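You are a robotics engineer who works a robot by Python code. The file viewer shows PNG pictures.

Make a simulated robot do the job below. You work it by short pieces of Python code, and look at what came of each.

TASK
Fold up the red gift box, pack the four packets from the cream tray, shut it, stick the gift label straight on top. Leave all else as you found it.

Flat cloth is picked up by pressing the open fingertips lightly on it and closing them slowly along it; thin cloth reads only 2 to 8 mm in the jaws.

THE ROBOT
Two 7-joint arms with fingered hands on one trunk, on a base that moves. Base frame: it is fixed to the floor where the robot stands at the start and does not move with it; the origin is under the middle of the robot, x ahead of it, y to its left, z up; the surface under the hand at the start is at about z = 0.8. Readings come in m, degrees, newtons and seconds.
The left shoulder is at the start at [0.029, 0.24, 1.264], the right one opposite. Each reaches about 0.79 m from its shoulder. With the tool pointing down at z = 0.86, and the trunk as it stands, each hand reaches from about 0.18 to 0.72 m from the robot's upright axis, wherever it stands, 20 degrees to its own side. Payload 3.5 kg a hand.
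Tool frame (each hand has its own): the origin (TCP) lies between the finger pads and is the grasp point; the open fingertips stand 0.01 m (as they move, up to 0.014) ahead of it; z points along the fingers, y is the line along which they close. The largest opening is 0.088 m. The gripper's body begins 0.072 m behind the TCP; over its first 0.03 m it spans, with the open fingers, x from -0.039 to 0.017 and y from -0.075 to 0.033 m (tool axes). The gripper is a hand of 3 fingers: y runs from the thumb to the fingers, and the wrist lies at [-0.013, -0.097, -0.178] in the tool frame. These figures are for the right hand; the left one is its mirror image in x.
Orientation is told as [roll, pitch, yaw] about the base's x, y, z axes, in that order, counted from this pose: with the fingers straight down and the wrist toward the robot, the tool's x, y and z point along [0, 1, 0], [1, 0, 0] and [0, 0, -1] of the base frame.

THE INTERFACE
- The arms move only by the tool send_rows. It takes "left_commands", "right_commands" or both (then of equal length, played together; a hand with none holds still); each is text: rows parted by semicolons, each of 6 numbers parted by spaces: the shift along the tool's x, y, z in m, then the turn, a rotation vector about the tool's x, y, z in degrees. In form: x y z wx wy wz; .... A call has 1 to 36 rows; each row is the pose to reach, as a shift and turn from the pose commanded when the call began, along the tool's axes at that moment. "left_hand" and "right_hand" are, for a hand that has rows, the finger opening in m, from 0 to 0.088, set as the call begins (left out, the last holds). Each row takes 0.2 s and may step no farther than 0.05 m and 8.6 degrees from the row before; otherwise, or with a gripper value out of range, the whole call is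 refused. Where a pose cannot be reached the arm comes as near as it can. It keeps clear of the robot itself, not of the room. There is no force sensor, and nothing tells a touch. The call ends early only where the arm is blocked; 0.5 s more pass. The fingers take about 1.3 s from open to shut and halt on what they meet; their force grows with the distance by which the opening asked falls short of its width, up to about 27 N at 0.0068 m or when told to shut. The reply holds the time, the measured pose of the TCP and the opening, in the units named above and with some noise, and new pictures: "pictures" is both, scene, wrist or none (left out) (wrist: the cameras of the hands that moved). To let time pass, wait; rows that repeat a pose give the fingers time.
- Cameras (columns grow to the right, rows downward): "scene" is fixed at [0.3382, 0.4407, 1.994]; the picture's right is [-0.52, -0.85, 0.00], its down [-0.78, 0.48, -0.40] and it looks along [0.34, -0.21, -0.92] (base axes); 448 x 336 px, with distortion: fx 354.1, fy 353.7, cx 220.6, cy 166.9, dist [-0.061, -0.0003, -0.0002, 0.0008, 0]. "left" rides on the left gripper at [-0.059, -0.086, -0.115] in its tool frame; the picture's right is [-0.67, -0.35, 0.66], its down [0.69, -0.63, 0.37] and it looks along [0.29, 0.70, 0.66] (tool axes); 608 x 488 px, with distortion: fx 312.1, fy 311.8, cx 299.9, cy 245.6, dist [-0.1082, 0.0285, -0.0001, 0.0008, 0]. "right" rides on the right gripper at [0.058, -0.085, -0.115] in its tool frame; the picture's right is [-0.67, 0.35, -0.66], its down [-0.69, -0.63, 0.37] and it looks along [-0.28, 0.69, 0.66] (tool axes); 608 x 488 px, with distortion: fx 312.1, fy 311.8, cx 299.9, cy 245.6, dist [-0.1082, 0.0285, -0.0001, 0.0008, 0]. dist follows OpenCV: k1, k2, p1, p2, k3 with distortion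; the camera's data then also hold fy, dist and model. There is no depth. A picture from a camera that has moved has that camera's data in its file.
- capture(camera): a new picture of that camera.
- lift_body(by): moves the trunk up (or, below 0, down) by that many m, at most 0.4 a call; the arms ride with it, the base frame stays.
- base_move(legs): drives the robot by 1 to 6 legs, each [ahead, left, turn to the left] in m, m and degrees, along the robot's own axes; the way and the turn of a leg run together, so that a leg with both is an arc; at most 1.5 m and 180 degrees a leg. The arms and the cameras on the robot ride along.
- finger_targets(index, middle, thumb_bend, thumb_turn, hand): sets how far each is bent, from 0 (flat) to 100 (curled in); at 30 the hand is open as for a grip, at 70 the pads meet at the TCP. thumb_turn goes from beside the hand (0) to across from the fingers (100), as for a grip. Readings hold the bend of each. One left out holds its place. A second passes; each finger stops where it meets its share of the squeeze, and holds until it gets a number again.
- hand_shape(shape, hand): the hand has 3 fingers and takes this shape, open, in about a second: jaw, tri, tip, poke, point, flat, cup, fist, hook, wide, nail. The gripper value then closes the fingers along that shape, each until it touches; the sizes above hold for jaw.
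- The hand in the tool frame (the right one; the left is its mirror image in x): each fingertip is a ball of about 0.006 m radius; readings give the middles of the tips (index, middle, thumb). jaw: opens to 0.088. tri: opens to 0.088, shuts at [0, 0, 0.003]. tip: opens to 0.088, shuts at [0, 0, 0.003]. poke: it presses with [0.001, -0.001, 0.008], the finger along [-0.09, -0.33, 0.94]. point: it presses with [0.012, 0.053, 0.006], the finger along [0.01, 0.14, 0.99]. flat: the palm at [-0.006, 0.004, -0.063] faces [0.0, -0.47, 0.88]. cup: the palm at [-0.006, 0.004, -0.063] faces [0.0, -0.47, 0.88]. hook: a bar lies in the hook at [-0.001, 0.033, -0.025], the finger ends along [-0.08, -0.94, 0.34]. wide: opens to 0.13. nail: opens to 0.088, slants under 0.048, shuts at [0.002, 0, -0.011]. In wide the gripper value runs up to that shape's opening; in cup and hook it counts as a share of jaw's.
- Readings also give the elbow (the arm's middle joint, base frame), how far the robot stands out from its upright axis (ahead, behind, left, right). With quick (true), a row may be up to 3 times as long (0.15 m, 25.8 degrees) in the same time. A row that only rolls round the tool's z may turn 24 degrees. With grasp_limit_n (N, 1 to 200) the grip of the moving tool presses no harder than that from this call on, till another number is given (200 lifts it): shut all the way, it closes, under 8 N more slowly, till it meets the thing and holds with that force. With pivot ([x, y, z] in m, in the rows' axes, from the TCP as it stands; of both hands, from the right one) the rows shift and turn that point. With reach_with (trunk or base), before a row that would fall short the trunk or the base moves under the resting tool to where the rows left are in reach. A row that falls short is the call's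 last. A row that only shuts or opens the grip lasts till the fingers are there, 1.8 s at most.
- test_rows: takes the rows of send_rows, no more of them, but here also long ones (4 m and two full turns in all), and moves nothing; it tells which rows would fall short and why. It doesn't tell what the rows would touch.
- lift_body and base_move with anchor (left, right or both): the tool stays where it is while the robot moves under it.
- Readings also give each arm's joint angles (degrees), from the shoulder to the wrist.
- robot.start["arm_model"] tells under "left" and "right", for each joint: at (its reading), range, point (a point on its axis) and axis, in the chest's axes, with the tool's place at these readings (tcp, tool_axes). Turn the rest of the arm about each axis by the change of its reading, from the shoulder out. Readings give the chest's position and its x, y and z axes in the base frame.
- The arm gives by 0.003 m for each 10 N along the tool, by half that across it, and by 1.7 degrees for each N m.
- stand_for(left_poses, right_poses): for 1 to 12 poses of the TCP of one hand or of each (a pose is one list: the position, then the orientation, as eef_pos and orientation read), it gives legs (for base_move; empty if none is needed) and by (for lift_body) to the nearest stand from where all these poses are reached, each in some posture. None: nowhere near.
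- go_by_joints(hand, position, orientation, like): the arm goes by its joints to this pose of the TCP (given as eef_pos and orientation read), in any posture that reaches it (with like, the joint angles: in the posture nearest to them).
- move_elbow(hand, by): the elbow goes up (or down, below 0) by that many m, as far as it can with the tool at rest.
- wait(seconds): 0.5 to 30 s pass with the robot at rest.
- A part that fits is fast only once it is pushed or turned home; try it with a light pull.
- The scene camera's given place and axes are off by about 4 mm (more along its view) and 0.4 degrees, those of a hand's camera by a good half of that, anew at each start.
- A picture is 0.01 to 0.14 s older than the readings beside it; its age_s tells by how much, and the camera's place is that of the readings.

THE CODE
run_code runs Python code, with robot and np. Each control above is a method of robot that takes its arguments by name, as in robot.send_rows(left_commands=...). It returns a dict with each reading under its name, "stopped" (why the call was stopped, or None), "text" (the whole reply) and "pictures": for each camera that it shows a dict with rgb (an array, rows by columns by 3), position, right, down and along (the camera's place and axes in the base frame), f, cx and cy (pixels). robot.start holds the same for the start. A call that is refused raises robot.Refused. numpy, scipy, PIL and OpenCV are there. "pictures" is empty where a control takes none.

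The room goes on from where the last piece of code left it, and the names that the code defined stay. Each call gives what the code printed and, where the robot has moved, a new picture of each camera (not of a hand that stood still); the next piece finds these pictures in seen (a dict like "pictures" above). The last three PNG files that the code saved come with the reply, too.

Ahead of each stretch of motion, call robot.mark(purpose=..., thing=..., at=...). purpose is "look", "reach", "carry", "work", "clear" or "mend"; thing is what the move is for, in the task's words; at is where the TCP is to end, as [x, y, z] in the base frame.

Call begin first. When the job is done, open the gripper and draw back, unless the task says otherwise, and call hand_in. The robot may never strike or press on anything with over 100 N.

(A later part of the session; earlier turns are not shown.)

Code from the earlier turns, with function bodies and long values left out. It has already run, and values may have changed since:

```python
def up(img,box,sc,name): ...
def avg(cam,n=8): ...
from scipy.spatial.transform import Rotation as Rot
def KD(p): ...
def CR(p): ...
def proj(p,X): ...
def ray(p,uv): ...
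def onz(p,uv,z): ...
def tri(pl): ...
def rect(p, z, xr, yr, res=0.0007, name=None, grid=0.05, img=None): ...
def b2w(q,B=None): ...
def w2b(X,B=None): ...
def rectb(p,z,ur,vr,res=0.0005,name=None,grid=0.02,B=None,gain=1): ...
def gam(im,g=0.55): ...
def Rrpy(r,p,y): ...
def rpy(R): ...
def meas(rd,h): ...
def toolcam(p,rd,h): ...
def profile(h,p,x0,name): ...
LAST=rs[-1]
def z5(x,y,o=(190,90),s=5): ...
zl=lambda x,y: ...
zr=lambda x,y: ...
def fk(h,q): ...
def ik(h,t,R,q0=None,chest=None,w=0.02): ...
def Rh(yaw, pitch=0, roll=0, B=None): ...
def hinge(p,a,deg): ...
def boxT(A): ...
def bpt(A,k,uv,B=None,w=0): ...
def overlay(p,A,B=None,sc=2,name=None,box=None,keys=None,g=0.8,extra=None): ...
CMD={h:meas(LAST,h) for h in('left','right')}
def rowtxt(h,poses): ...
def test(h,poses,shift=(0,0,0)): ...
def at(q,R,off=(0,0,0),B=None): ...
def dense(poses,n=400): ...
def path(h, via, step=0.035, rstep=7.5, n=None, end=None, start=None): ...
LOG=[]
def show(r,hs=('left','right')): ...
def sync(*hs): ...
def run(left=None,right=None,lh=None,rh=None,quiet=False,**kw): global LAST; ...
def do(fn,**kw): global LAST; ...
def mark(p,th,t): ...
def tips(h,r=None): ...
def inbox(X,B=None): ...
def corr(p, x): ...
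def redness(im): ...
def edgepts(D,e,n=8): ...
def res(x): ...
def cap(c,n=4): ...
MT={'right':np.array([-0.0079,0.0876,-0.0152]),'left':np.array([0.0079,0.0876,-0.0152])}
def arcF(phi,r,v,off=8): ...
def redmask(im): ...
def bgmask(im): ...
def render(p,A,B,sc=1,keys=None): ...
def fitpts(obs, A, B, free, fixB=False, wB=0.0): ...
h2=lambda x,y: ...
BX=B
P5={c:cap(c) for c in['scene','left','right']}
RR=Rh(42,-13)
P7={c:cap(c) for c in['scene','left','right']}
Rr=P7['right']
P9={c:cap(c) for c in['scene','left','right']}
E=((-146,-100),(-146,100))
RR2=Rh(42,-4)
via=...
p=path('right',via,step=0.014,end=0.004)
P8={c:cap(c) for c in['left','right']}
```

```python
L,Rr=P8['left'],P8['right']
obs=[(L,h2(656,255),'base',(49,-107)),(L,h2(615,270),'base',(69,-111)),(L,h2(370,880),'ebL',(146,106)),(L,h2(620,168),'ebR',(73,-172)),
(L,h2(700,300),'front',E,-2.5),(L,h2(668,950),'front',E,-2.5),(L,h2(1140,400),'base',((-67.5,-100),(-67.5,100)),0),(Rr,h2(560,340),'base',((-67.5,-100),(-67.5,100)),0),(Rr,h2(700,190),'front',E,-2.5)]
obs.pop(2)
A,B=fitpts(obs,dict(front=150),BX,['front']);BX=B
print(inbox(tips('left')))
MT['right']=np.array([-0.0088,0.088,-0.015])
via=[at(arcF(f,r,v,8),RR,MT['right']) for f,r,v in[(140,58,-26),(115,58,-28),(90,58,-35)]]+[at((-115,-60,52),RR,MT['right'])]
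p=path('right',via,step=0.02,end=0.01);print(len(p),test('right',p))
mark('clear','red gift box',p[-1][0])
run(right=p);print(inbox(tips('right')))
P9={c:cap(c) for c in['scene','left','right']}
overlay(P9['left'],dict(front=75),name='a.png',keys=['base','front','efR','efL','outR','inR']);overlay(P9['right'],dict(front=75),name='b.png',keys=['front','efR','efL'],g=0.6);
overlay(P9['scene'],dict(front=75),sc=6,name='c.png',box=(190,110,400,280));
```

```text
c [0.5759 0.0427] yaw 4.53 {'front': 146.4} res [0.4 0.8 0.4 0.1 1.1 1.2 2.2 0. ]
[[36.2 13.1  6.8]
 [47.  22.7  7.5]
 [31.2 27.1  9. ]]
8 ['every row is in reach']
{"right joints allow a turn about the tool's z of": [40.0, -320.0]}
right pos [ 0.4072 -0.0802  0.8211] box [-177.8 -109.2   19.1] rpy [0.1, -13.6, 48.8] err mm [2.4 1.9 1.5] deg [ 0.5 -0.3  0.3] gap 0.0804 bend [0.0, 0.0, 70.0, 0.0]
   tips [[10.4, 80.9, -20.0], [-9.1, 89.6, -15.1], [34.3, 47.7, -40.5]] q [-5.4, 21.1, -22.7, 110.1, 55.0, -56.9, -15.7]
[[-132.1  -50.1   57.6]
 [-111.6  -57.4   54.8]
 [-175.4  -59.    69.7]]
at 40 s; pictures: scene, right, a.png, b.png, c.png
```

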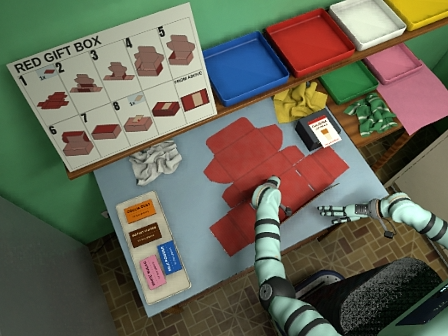

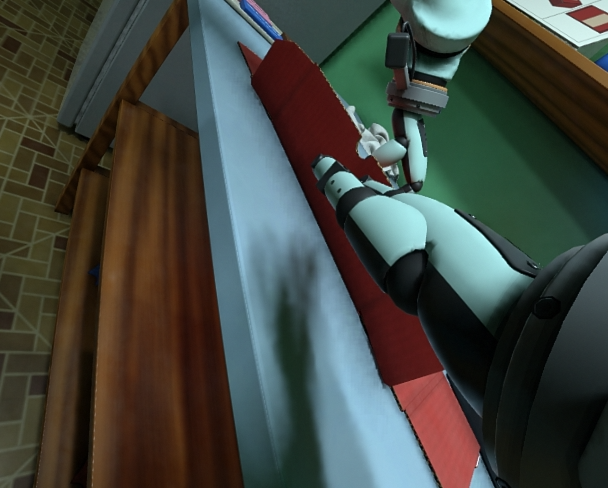

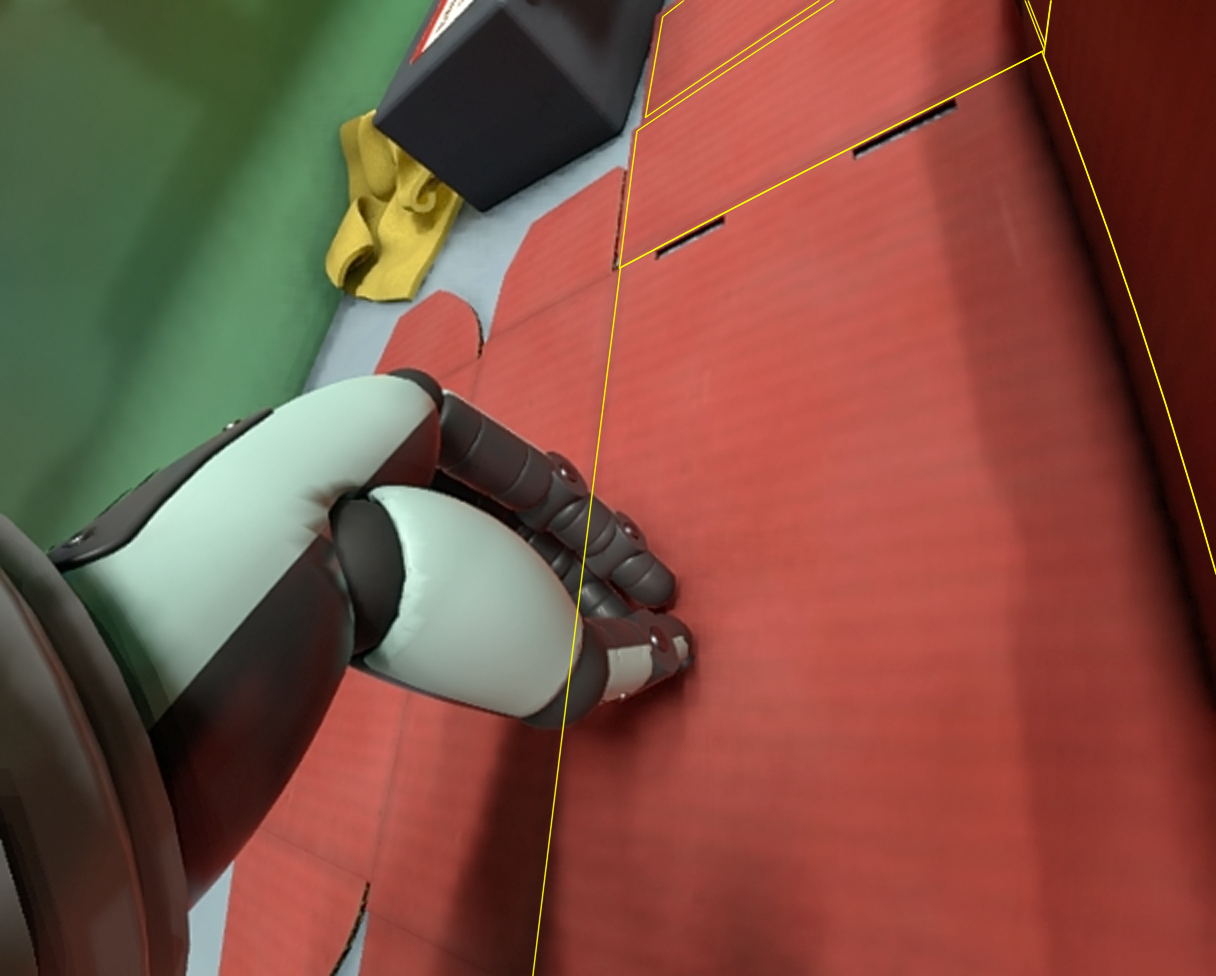

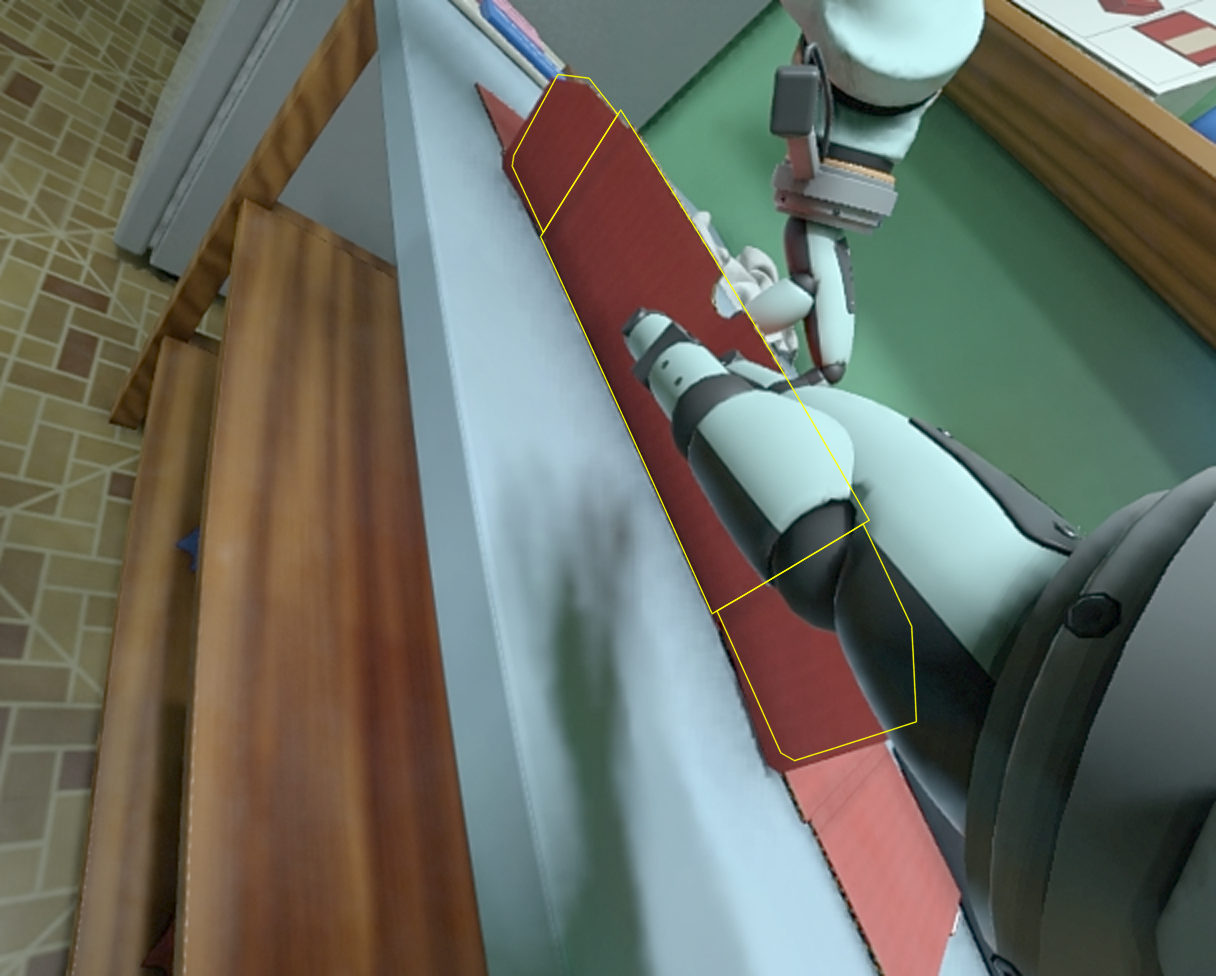

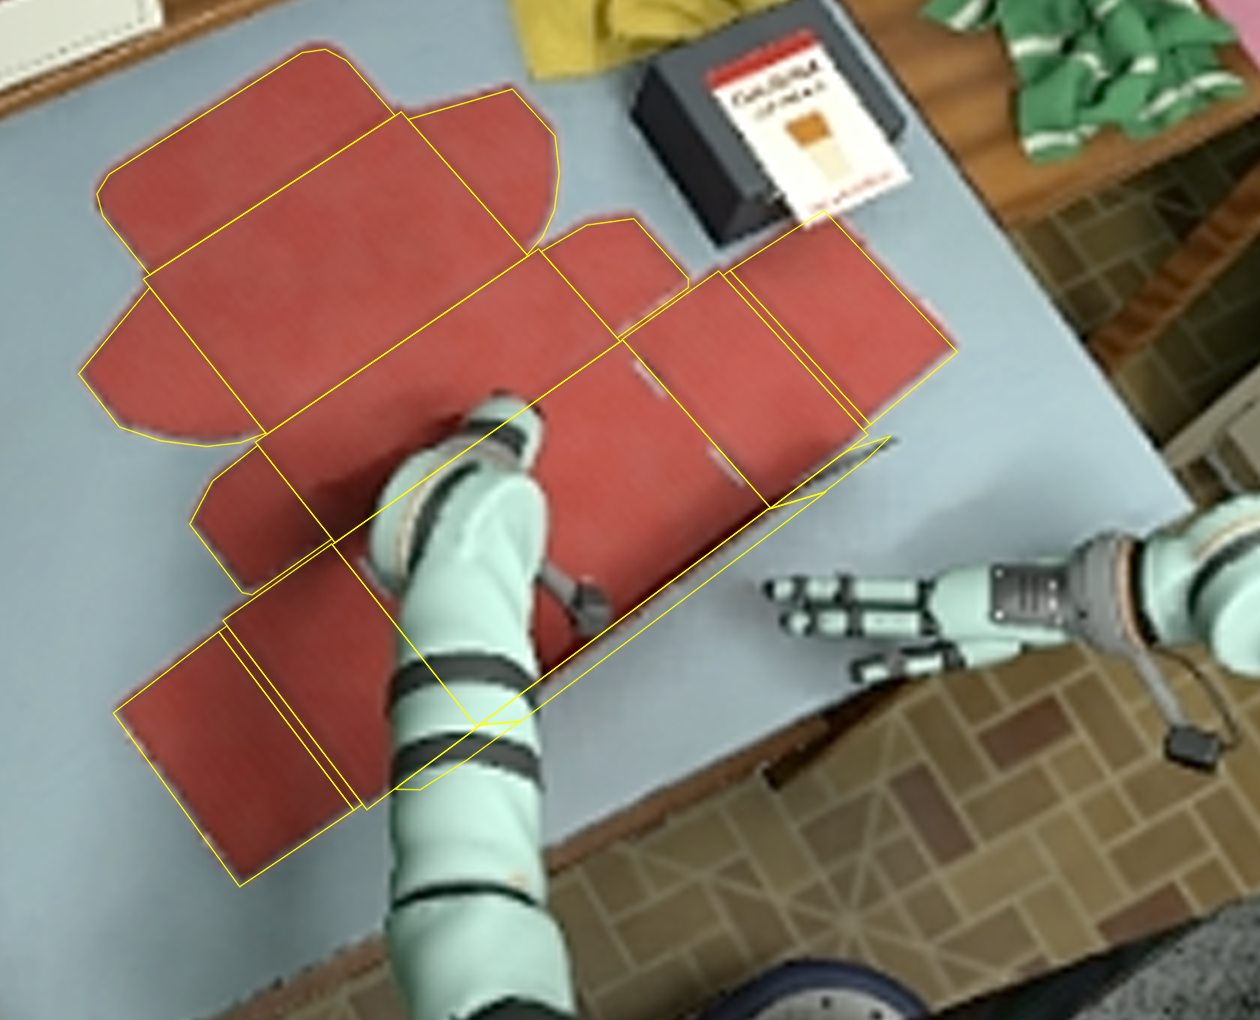

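```python
L,Rr,Sc=P9['left'],P9['right'],P9['scene']
s6=lambda x,y,o=(190,110):z5(x,y,o,6)
obs=[(L,h2(656,257),'base',(49,-107)),(L,h2(724,218),'base',(21.5,-107)),(L,h2(854,154),'base',(-21.5,-107)),(L,h2(955,102),'base',(-49,-107)),(L,h2(615,270),'base',(69,-111)),(L,h2(366,884),'base',(146,106)),(L,h2(620,168),'ebR',(73,-172)),
(Rr,h2(475,85),'inL',(-60.5,275)),(Rr,h2(806,822),'outR',(-68,-192)),
(Rr,h2(660,178),'front',E,-1.2),(Rr,h2(770,358),'front',E,-1.2),(Sc,s6(700,570),'front',E,-1.2),
(Rr,h2(556,80),'efL',(-127,173)),(Rr,h2(505,165),'efL',(-72,171)),(Rr,h2(778,770),'efR',(-72,-171)),(Sc,s6(897,437),'efR',(-127,-173))]
A,B=fitpts(obs,dict(front=88),BX,['front','efL','efR']);BX=B;AG=dict(A)
overlay(Rr,A,name='a.png',keys=['front','efR','efL'],g=0.6);
up(gam(Sc['rgb'],0.8),(220,150,400,280),7,'b.png')
for r in LOG[-4:]: print(r['clock'])
```

```text
c [0.5785 0.0396] yaw 4.5 {'front': 78.4, 'efL': -7.3, 'efR': -8.3} res [1.4 0.4 0.8 0.5 1.2 1.1 1.3 1.2 0.4 3.2 3.2 1.1 1.6 1.3 0.5 0.5]
30.5
33.7
38.4
40.5
at 40 s; pictures: a.png, b.png
```

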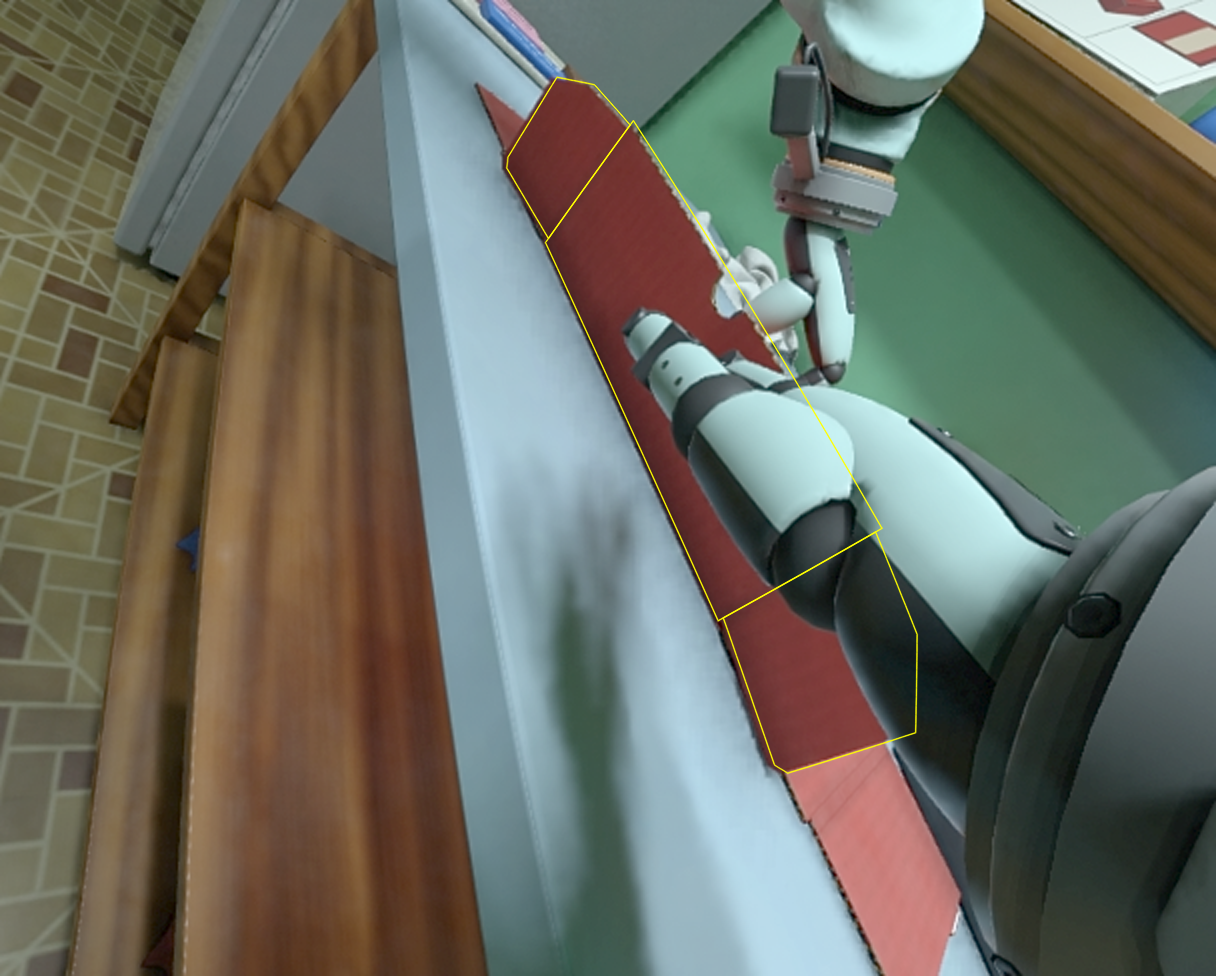

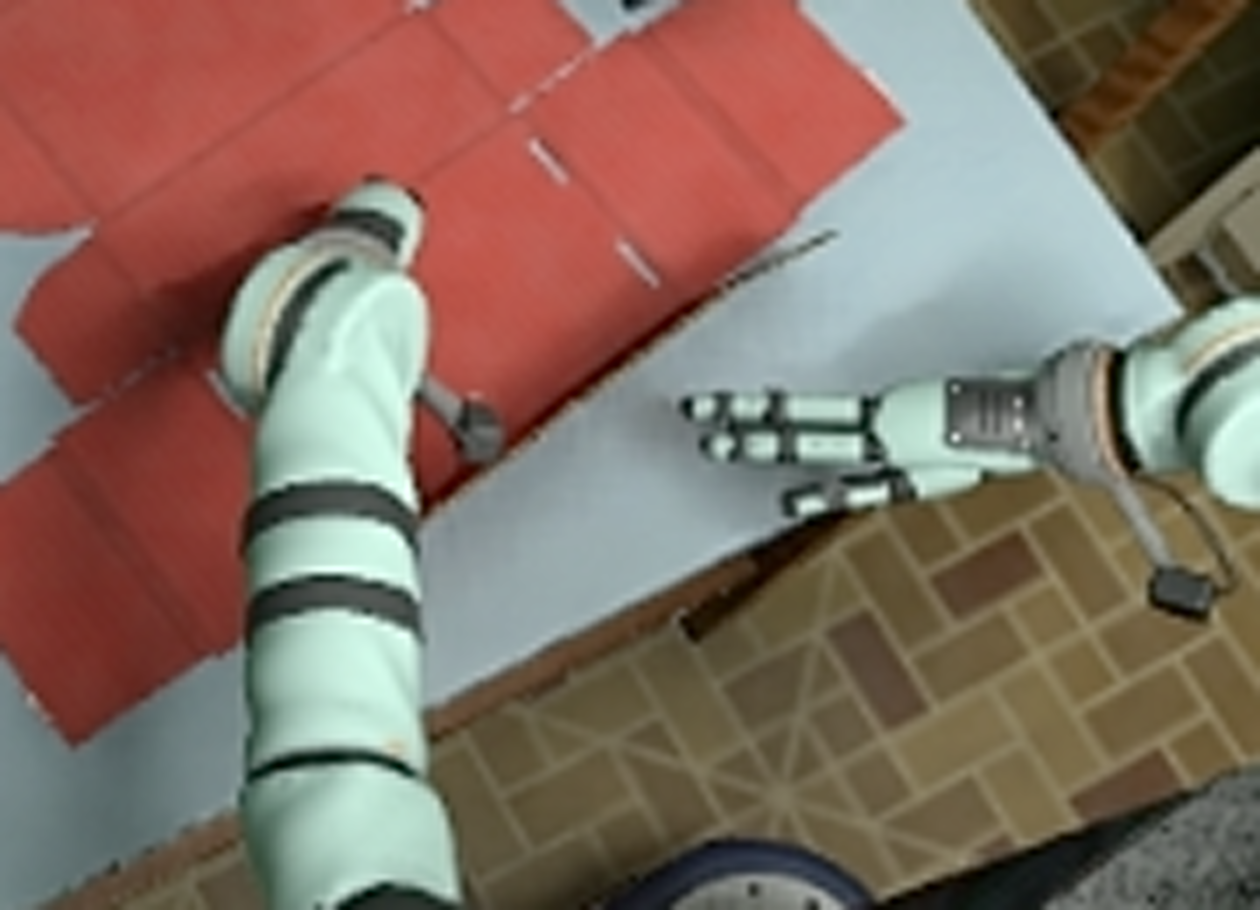

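```python
BT=dict(c=np.array([0.4372,0.057]),a=np.radians(-5.3))
def Rroll(yaw,pitch=0,lean=0,B=None):
    # hand at box yaw/pitch, then leaned about the box's v axis (+ = wrist away from the robot)
    a=(B or BX)['a'];ax=np.array([-np.sin(a),np.cos(a),0])
    return Rot.from_rotvec(ax*np.radians(lean)).as_matrix()@Rh(yaw,pitch,B=B)
mark('reach','red gift box',at((172,-160,40),Rh(88,5,B=BT),MT['right'],BT)[0])
r=do('finger_targets',index=3,middle=3,thumb_bend=100,thumb_turn=100,hand='right');show(r)
RL=Rroll(-86.5,0,4)
pl_=path('left',[at((35,21,22),CMD['left'][1]),at((-15,0,26),Rh(-75,0)),at((-48,-10,17),RL),at((-57,-10,14.5),RL)],step=0.02,end=0.006)
RS=Rh(88,5,B=BT)
pr_=path('right',[at((-135,-110,80),Rh(48,-10),MT['right']),at((-110,-215,112),Rh(62,-4),MT['right']),at((110,-185,100),RS,MT['right'],BT),at((172,-172,60),RS,MT['right'],BT)],step=0.035,end=0.015)
print(len(pl_),len(pr_),test('left',pl_),test('right',pr_))
for t,R in pr_: print(inbox(t+R@MT['right']),(t+R@np.array([-0.013,-0.06,-0.13])).round(3))
```

```text
left pos [0.6107 0.0653 0.8134] box [34.1 23.1 11.4] rpy [-0.1, -0.2, -49.8] err mm [-1.2 -0.7  7.9] deg [-0.2 -0.1 -0.1] gap 0.0027 bend [70.0, 70.0, 69.0, 100.0]
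   tips [[-4.5, 6.8, 2.9], [9.5, 5.5, 3.4], [-0.5, -8.7, 2.7]] q [46.7, 13.9, -43.9, 51.8, 68.1, -50.8, -8.6]
right pos [ 0.4057 -0.0808  0.8214] box [-181.8 -106.5   19.4] rpy [0.1, -13.5, 48.8] err mm [0.9 1.3 1.8] deg [ 0.4 -0.3  0.3] gap 0.0395 bend [2.0, 2.0, 100.0, 12.0]
   tips [[8.6, 78.1, -17.4], [-8.7, 85.9, -13.2], [32.2, 34.2, -39.8]] q [-5.4, 21.2, -22.7, 110.2, 55.1, -56.9, -15.7]
8 12 ['every row is in reach'] ['every row is in reach']
[-128.   -82.    66.4] [ 0.353 -0.184  0.951]
[-134.7 -108.5   79.4] [ 0.355 -0.213  0.969]
[-135.9 -136.6   89.6] [ 0.363 -0.244  0.983]
[-132.5 -164.9   98.6] [ 0.376 -0.274  0.995]
[-125.9 -192.2  106.6] [ 0.393 -0.303  1.006]
[-113.8 -214.3  112.2] [ 0.42  -0.327  1.017]
[-100.7 -205.8  108.9] [ 0.45  -0.318  1.022]
[ -89.1 -189.1  104.1] [ 0.478 -0.297  1.027]
[ -66.7 -173.3  100.1] [ 0.512 -0.275  1.029]
[ -36.1 -170.3   88.7] [ 0.543 -0.27   1.018]
[ -13.7 -169.9   71.5] [ 0.565 -0.268  1.001]
[   0.7 -170.3   60. ] [ 0.579 -0.267  0.989]
at 42 s; pictures: scene, right
```

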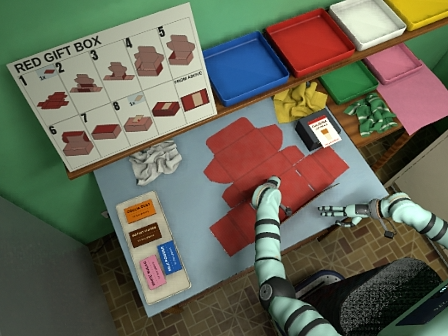

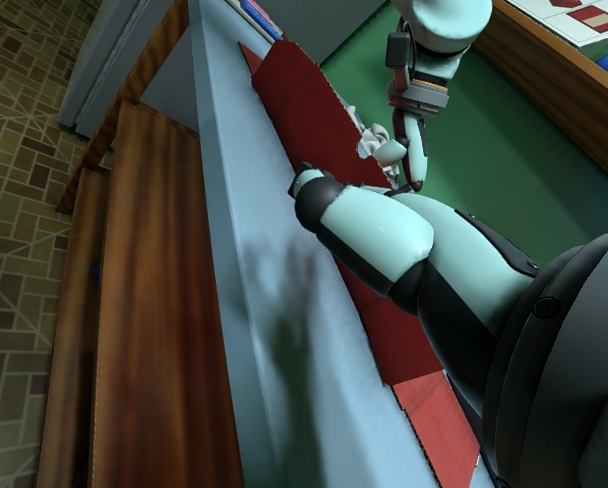

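```python
mark('reach','red gift box',pl_[-1][0])
run(left=pl_,right=pr_,lh=0.066);print(inbox(tips('left')),inbox(tips('right'),BT))
P10={c:cap(c) for c in['scene','left','right']}
overlay(P10['left'],AG,name='a.png',extra=tips('left'));overlay(P10['right'],AG,name='b.png',extra=tips('right'));
```

```text
{"left joints allow a turn about the tool's z of": [30.0, -100.0], "right joints allow a turn about the tool's z of": [200.0, -30.0]}
left pos [0.5189 0.0256 0.8168] box [-60.6  -9.3  14.8] rpy [-3.6, 0.2, -81.8] err mm [-3.6  0.4  0.3] deg [ 0.  -0.4  0.2] gap 0.066 bend [40.0, 40.0, 39.0, 99.0]
   tips [[-4.7, 39.3, 3.2], [8.3, 38.5, 3.1], [0.2, -40.3, 2.9]] q [43.5, 15.3, -46.9, 62.7, 89.1, -68.3, -30.3]
right pos [ 0.5755 -0.2165  0.8567] box [ -23.1 -255.1   54.7] rpy [-0.1, 4.8, 82.7] err mm [3.  0.8 2. ] deg [ 0.2 -0.1  0. ] gap 0.0389 bend [2.0, 3.0, 98.0, 14.0]
   tips [[8.6, 78.1, -17.4], [-8.7, 85.9, -13.2], [30.8, 34.6, -37.8]] q [40.4, 35.3, -28.9, 60.0, 104.6, -89.0, -48.3]
[[-62.9 -48.8  11.8]
 [-50.  -47.2  11.1]
 [-63.1  30.9  12. ]] [[ 157.1 -180.    65.5]
 [ 174.7 -173.2   60.7]
 [ 133.4 -220.9   89.4]]
at 45 s; pictures: scene, right, left, a.png, b.png
```

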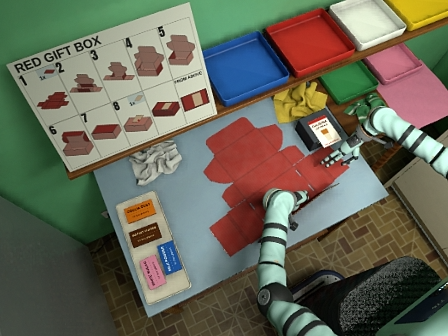

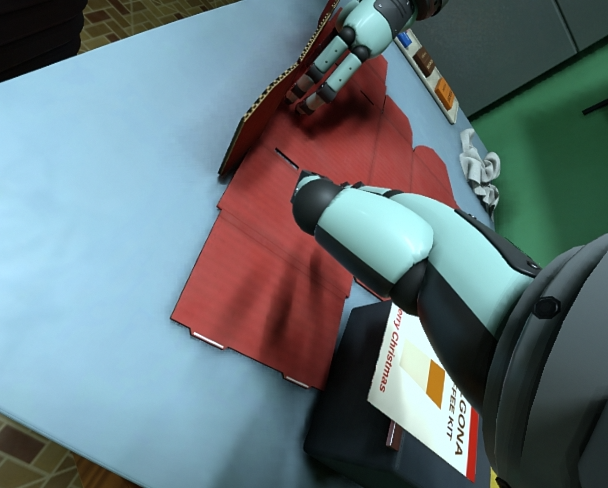

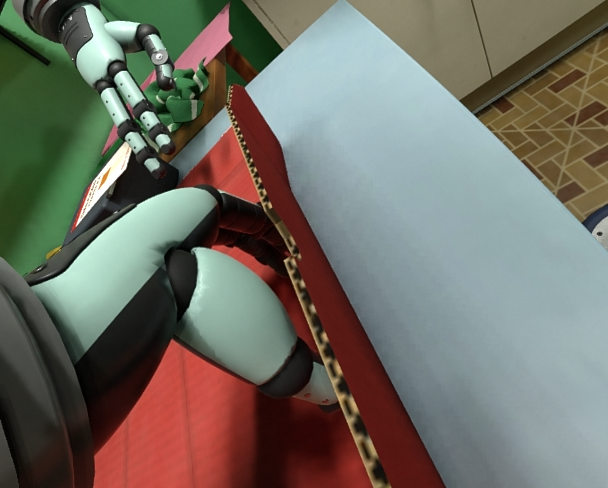

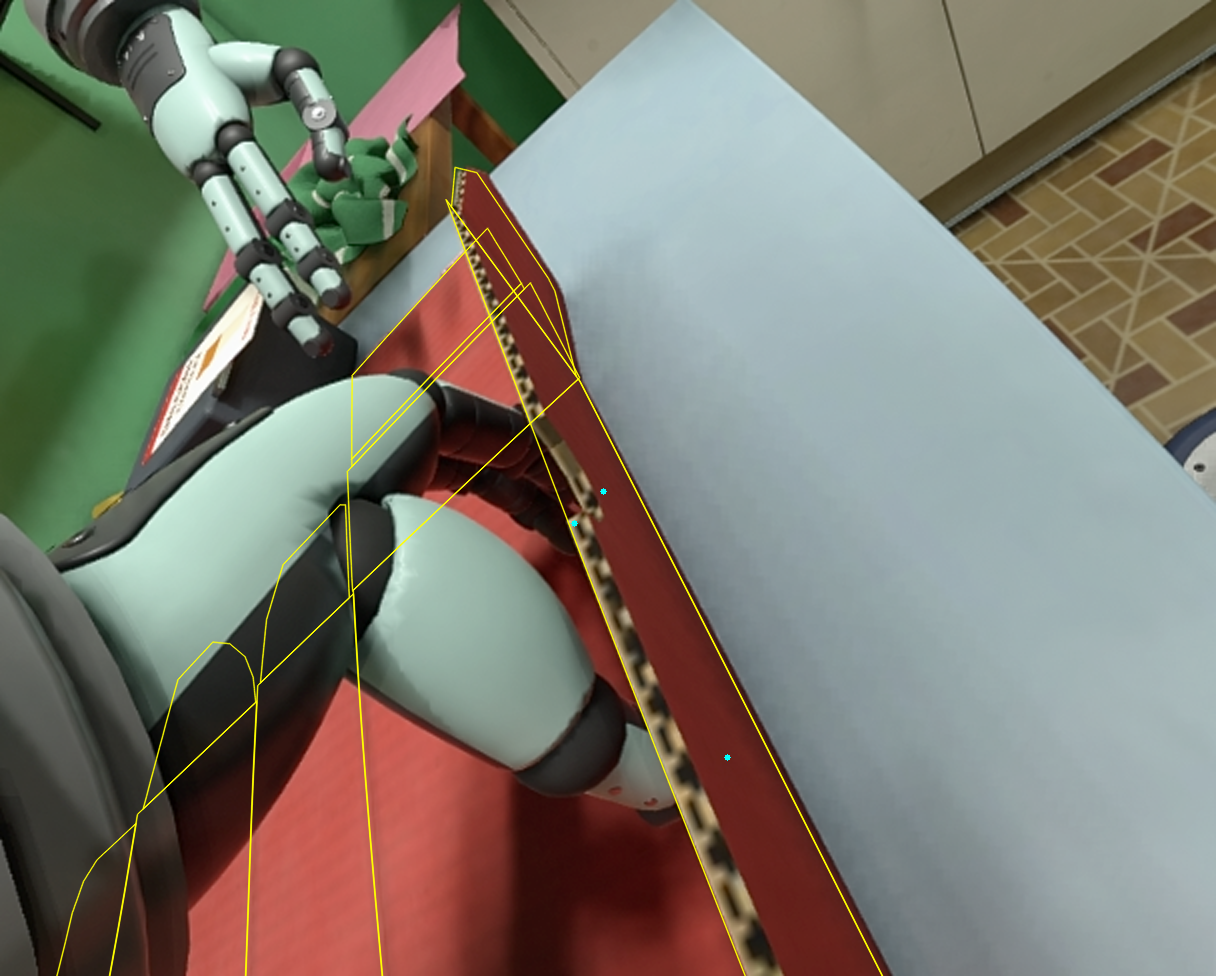

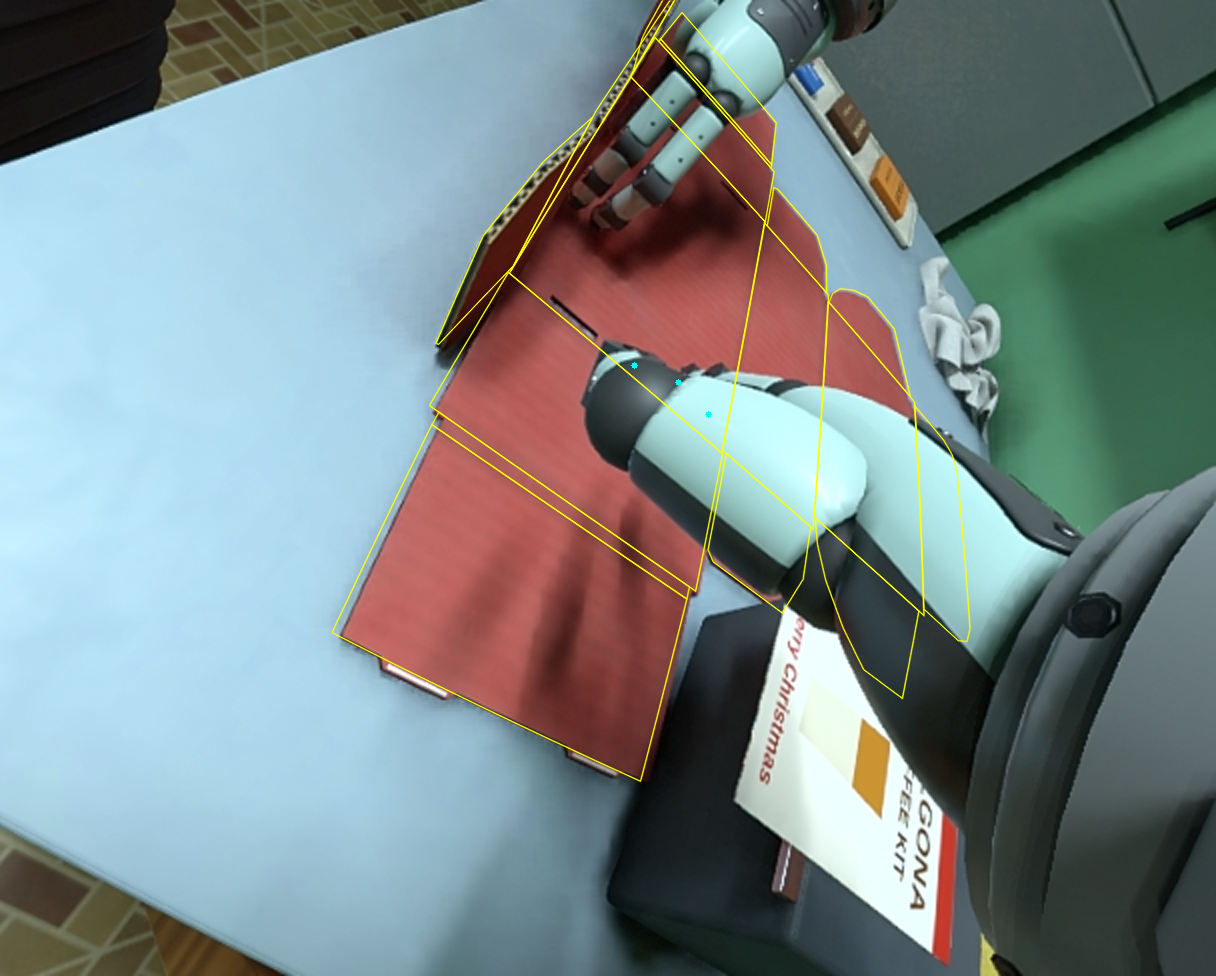

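```python
def Bmix(B0,B1,s): return dict(c=B0['c']*(1-s)+B1['c']*s,a=B0['a']*(1-s)+B1['a']*s)
via=[]
for s_,sa in[(0.02,0),(0.25,0.3),(0.5,0.6),(0.75,0.88),(1,1)]:
    Bm=Bmix(BX,BT,s_);Bm['a']=BX['a']*(1-sa)+BT['a']*sa
    via.append(at((-58.5,-10,14.5),Rroll(-86.5,0,4,Bm),B=Bm))
p=path('left',via,step=0.012,end=0.004);print(len(p),test('left',p))
mark('work','red gift box',p[-1][0])
run(left=p);print(inbox(tips('left'),BT))
P11={c:cap(c) for c in['scene','left','right']}
overlay(P11['left'],AG,BT,name='a.png',extra=tips('left'));overlay(P11['right'],AG,BT,name='b.png',extra=tips('right'));overlay(P11['scene'],AG,BT,sc=5,name='c.png',box=(190,100,420,320));
```

```text
14 ['every row is in reach']
{"left joints allow a turn about the tool's z of": [220.0, -90.0]}
left pos [0.3753 0.0521 0.8165] box [-201.6   28.4   14.5] rpy [-3.7, 0.2, -92.1] err mm [-2.7 -0.3  0. ] deg [-0.1 -0.3 -0.3] gap 0.0661 bend [40.0, 40.0, 39.0, 99.0]
   tips [[-4.7, 39.3, 3.2], [8.3, 38.5, 3.1], [0.2, -40.3, 2.9]] q [27.9, 28.7, -54.0, 97.9, 82.5, -71.6, -19.7]
[[-63.9 -50.1  11.5]
 [-51.  -48.6  10.7]
 [-63.4  29.7  11.7]]
at 48 s; pictures: scene, left, a.png, b.png, c.png
```

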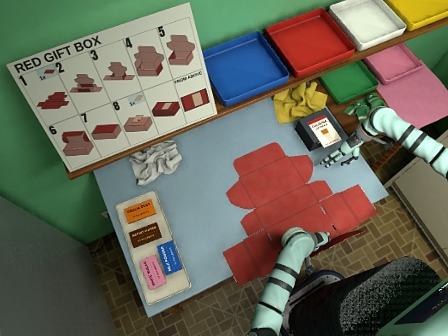

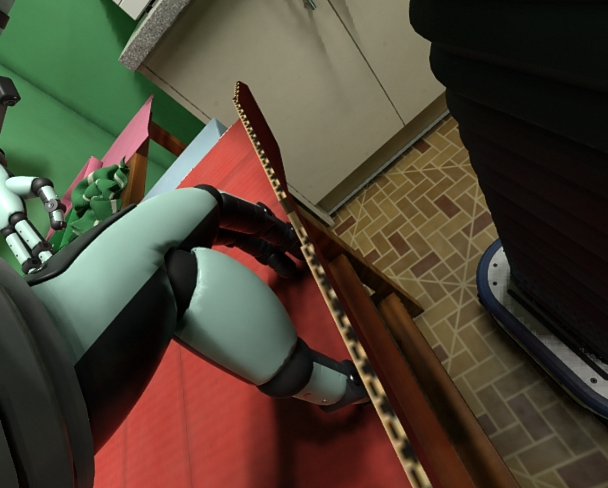

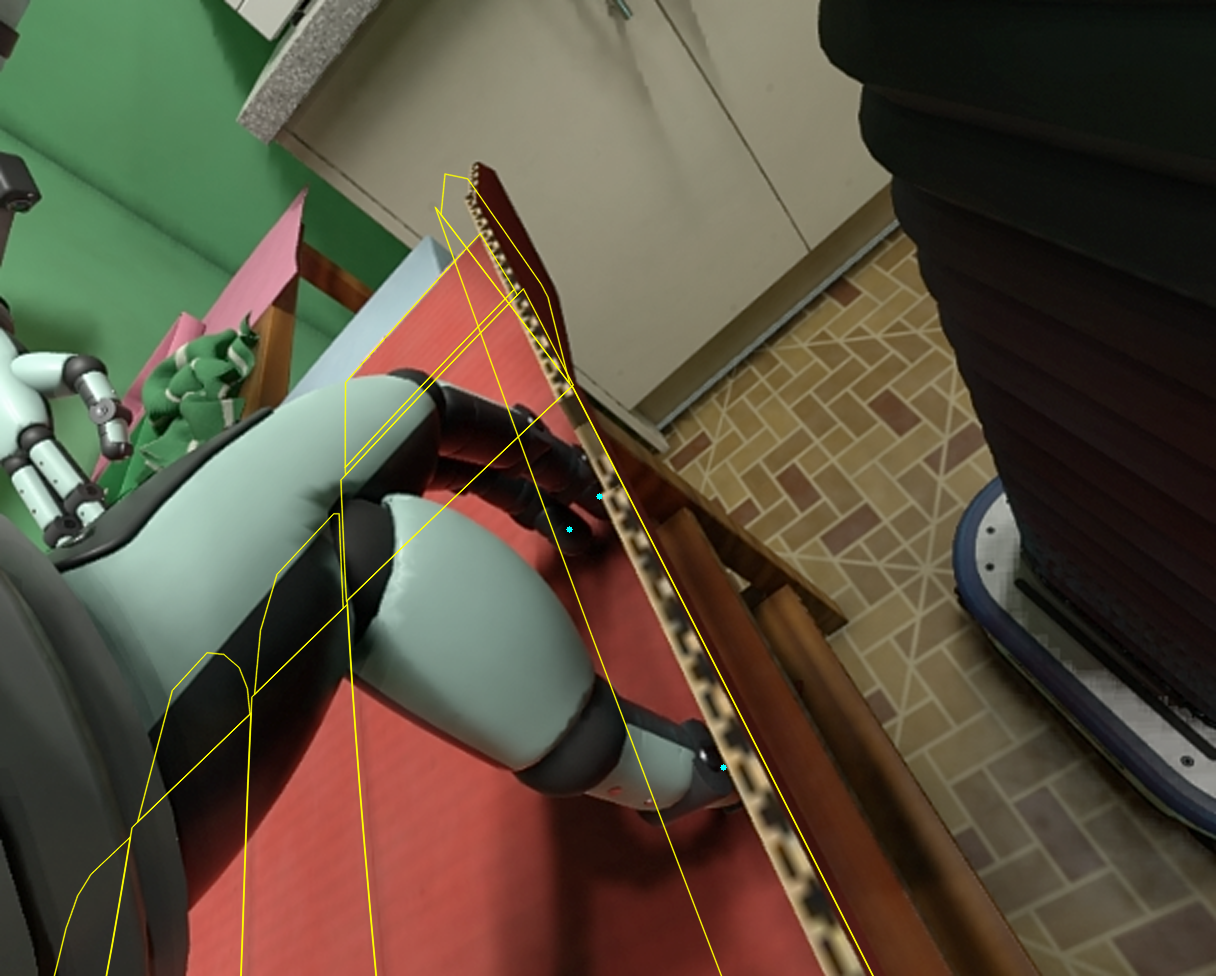

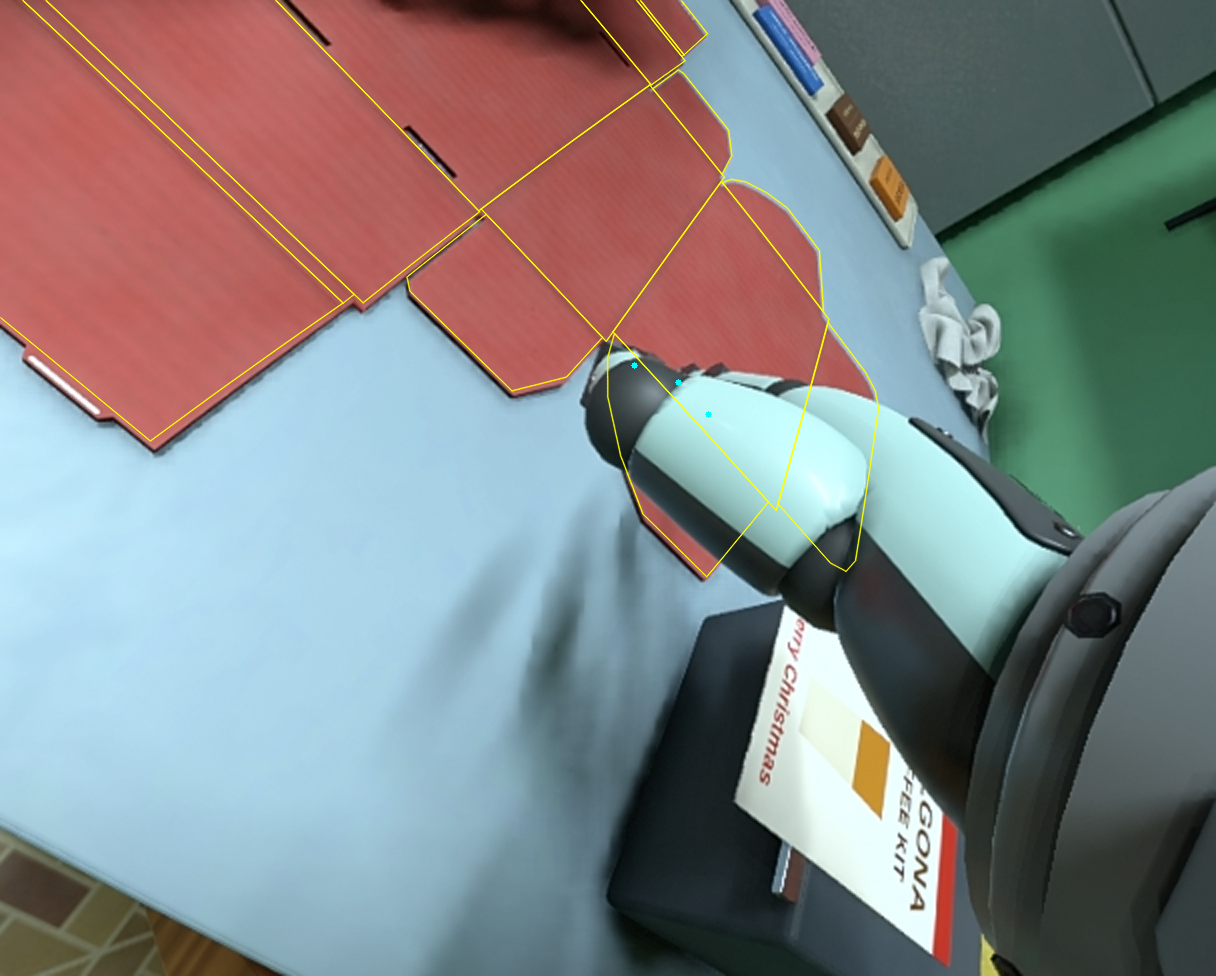

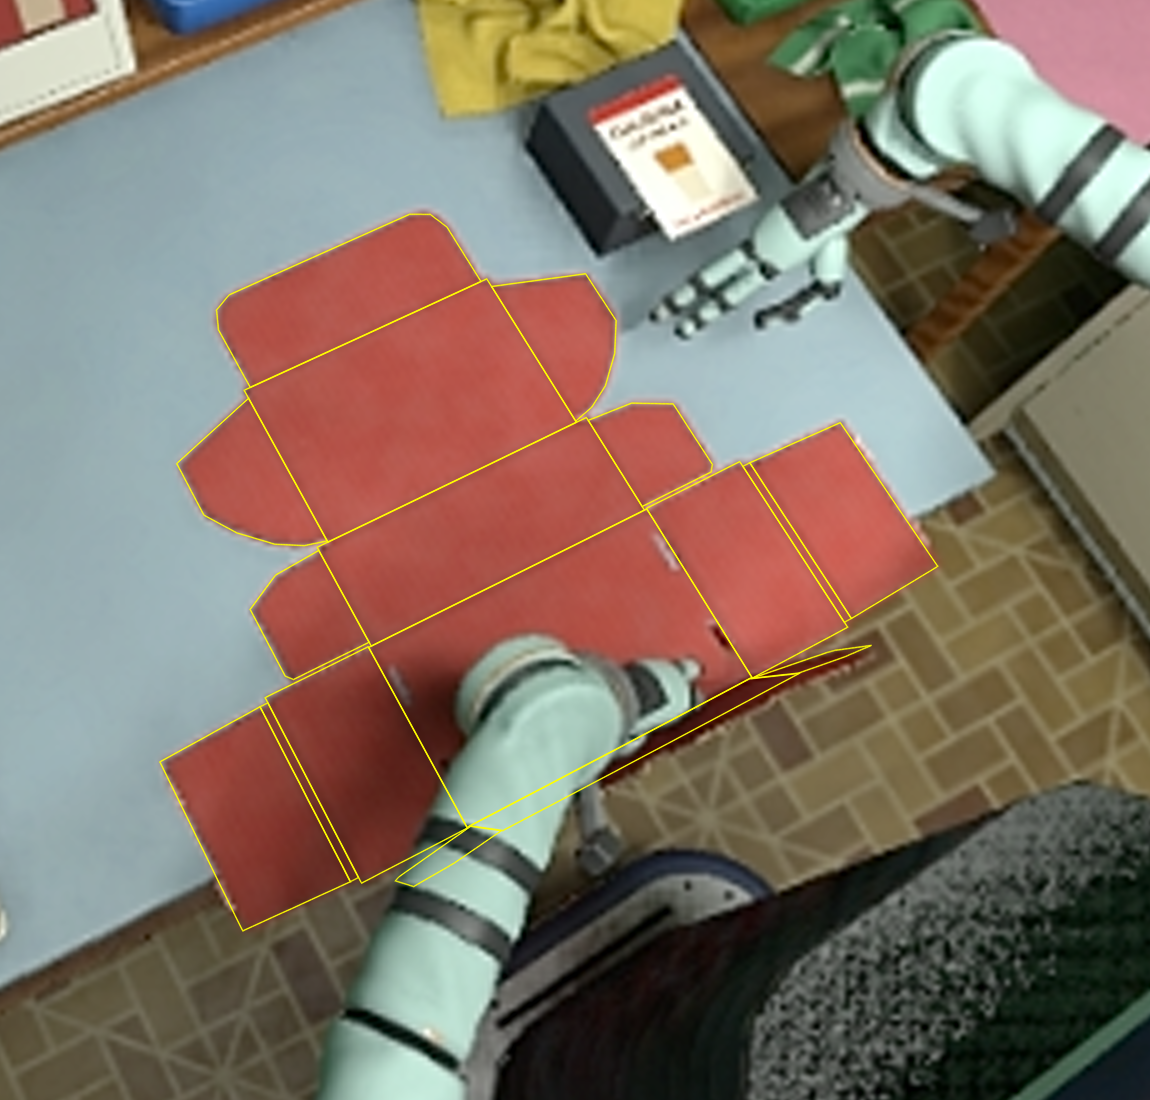

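```python
BX=dict(BT)
A,_=fitpts([(P11['left'],h2(650,575),'front',E,-1.2),(P11['left'],h2(850,970),'front',E,-1.2)],dict(front=75),BX,['front'],fixB=True)
mark('reach','red gift box',at((170,-135,8),RS,MT['right'])[0])
r=do('finger_targets',thumb_bend=88,thumb_turn=100,hand='right');show(r,['right'])
RL=CMD['left'][1]
p=path('left',[at((-57.5,-10,10),RL),at((-56.5,-10,1),RL)],step=0.004)
mark('work','red gift box',p[-1][0])
run(left=p);show(LAST,['right']);print(inbox(tips('left')))
P12={c:cap(c) for c in['scene','left','right']}
A=dict(AG,tilt=14)
overlay(P12['left'],A,name='a.png',extra=tips('left'));overlay(P12['right'],A,name='b.png',extra=tips('right'));overlay(P12['scene'],A,sc=5,name='c.png',box=(190,100,420,320));
```

```text
c [0.4372 0.057 ] yaw -5.3 {'front': 72.5} res [0.3 0.3]
right pos [ 0.5755 -0.2163  0.8567] box [ 163.  -259.4   54.7] rpy [-0.1, 4.8, 82.7] err mm [3. 1. 2.] deg [ 0.2 -0.1  0. ] gap 0.0504 bend [2.0, 3.0, 93.0, 32.0]
   tips [[8.6, 78.1, -17.4], [-8.7, 85.9, -13.2], [40.6, 21.1, -23.8]] q [40.5, 35.2, -28.9, 59.7, 104.6, -89.0, -48.4]
{"left joints allow a turn about the tool's z of": [220.0, -90.0]}
left pos [0.3767 0.0521 0.8061] box [-59.8 -10.5   4.1] rpy [-3.7, 0.0, -92.2] err mm [-3.3 -0.2  3.1] deg [-0.3 -0.3 -0.4] gap 0.0661 bend [40.0, 41.0, 39.0, 99.0]
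   tips [[-4.7, 39.3, 3.2], [8.5, 38.1, 2.8], [0.2, -40.3, 2.9]] q [27.5, 27.8, -54.0, 95.1, 82.7, -70.2, -22.8]
right pos [ 0.5754 -0.2161  0.8568] box [ 162.8 -259.2   54.8] rpy [-0.1, 4.8, 82.7] err mm [2.9 1.2 2.1] deg [ 0.2 -0.1  0. ] gap 0.0502 bend [2.0, 3.0, 95.0, 31.0]
   tips [[8.6, 78.1, -17.4], [-8.7, 85.9, -13.2], [38.8, 21.2, -22.5]] q [40.5, 35.2, -28.9, 59.6, 104.6, -89.0, -48.4]
[[-62.6 -50.    1.2]
 [-49.4 -48.1   0.8]
 [-62.   29.8   1.2]]
at 51 s; pictures: scene, right, left, a.png, b.png, c.png
```

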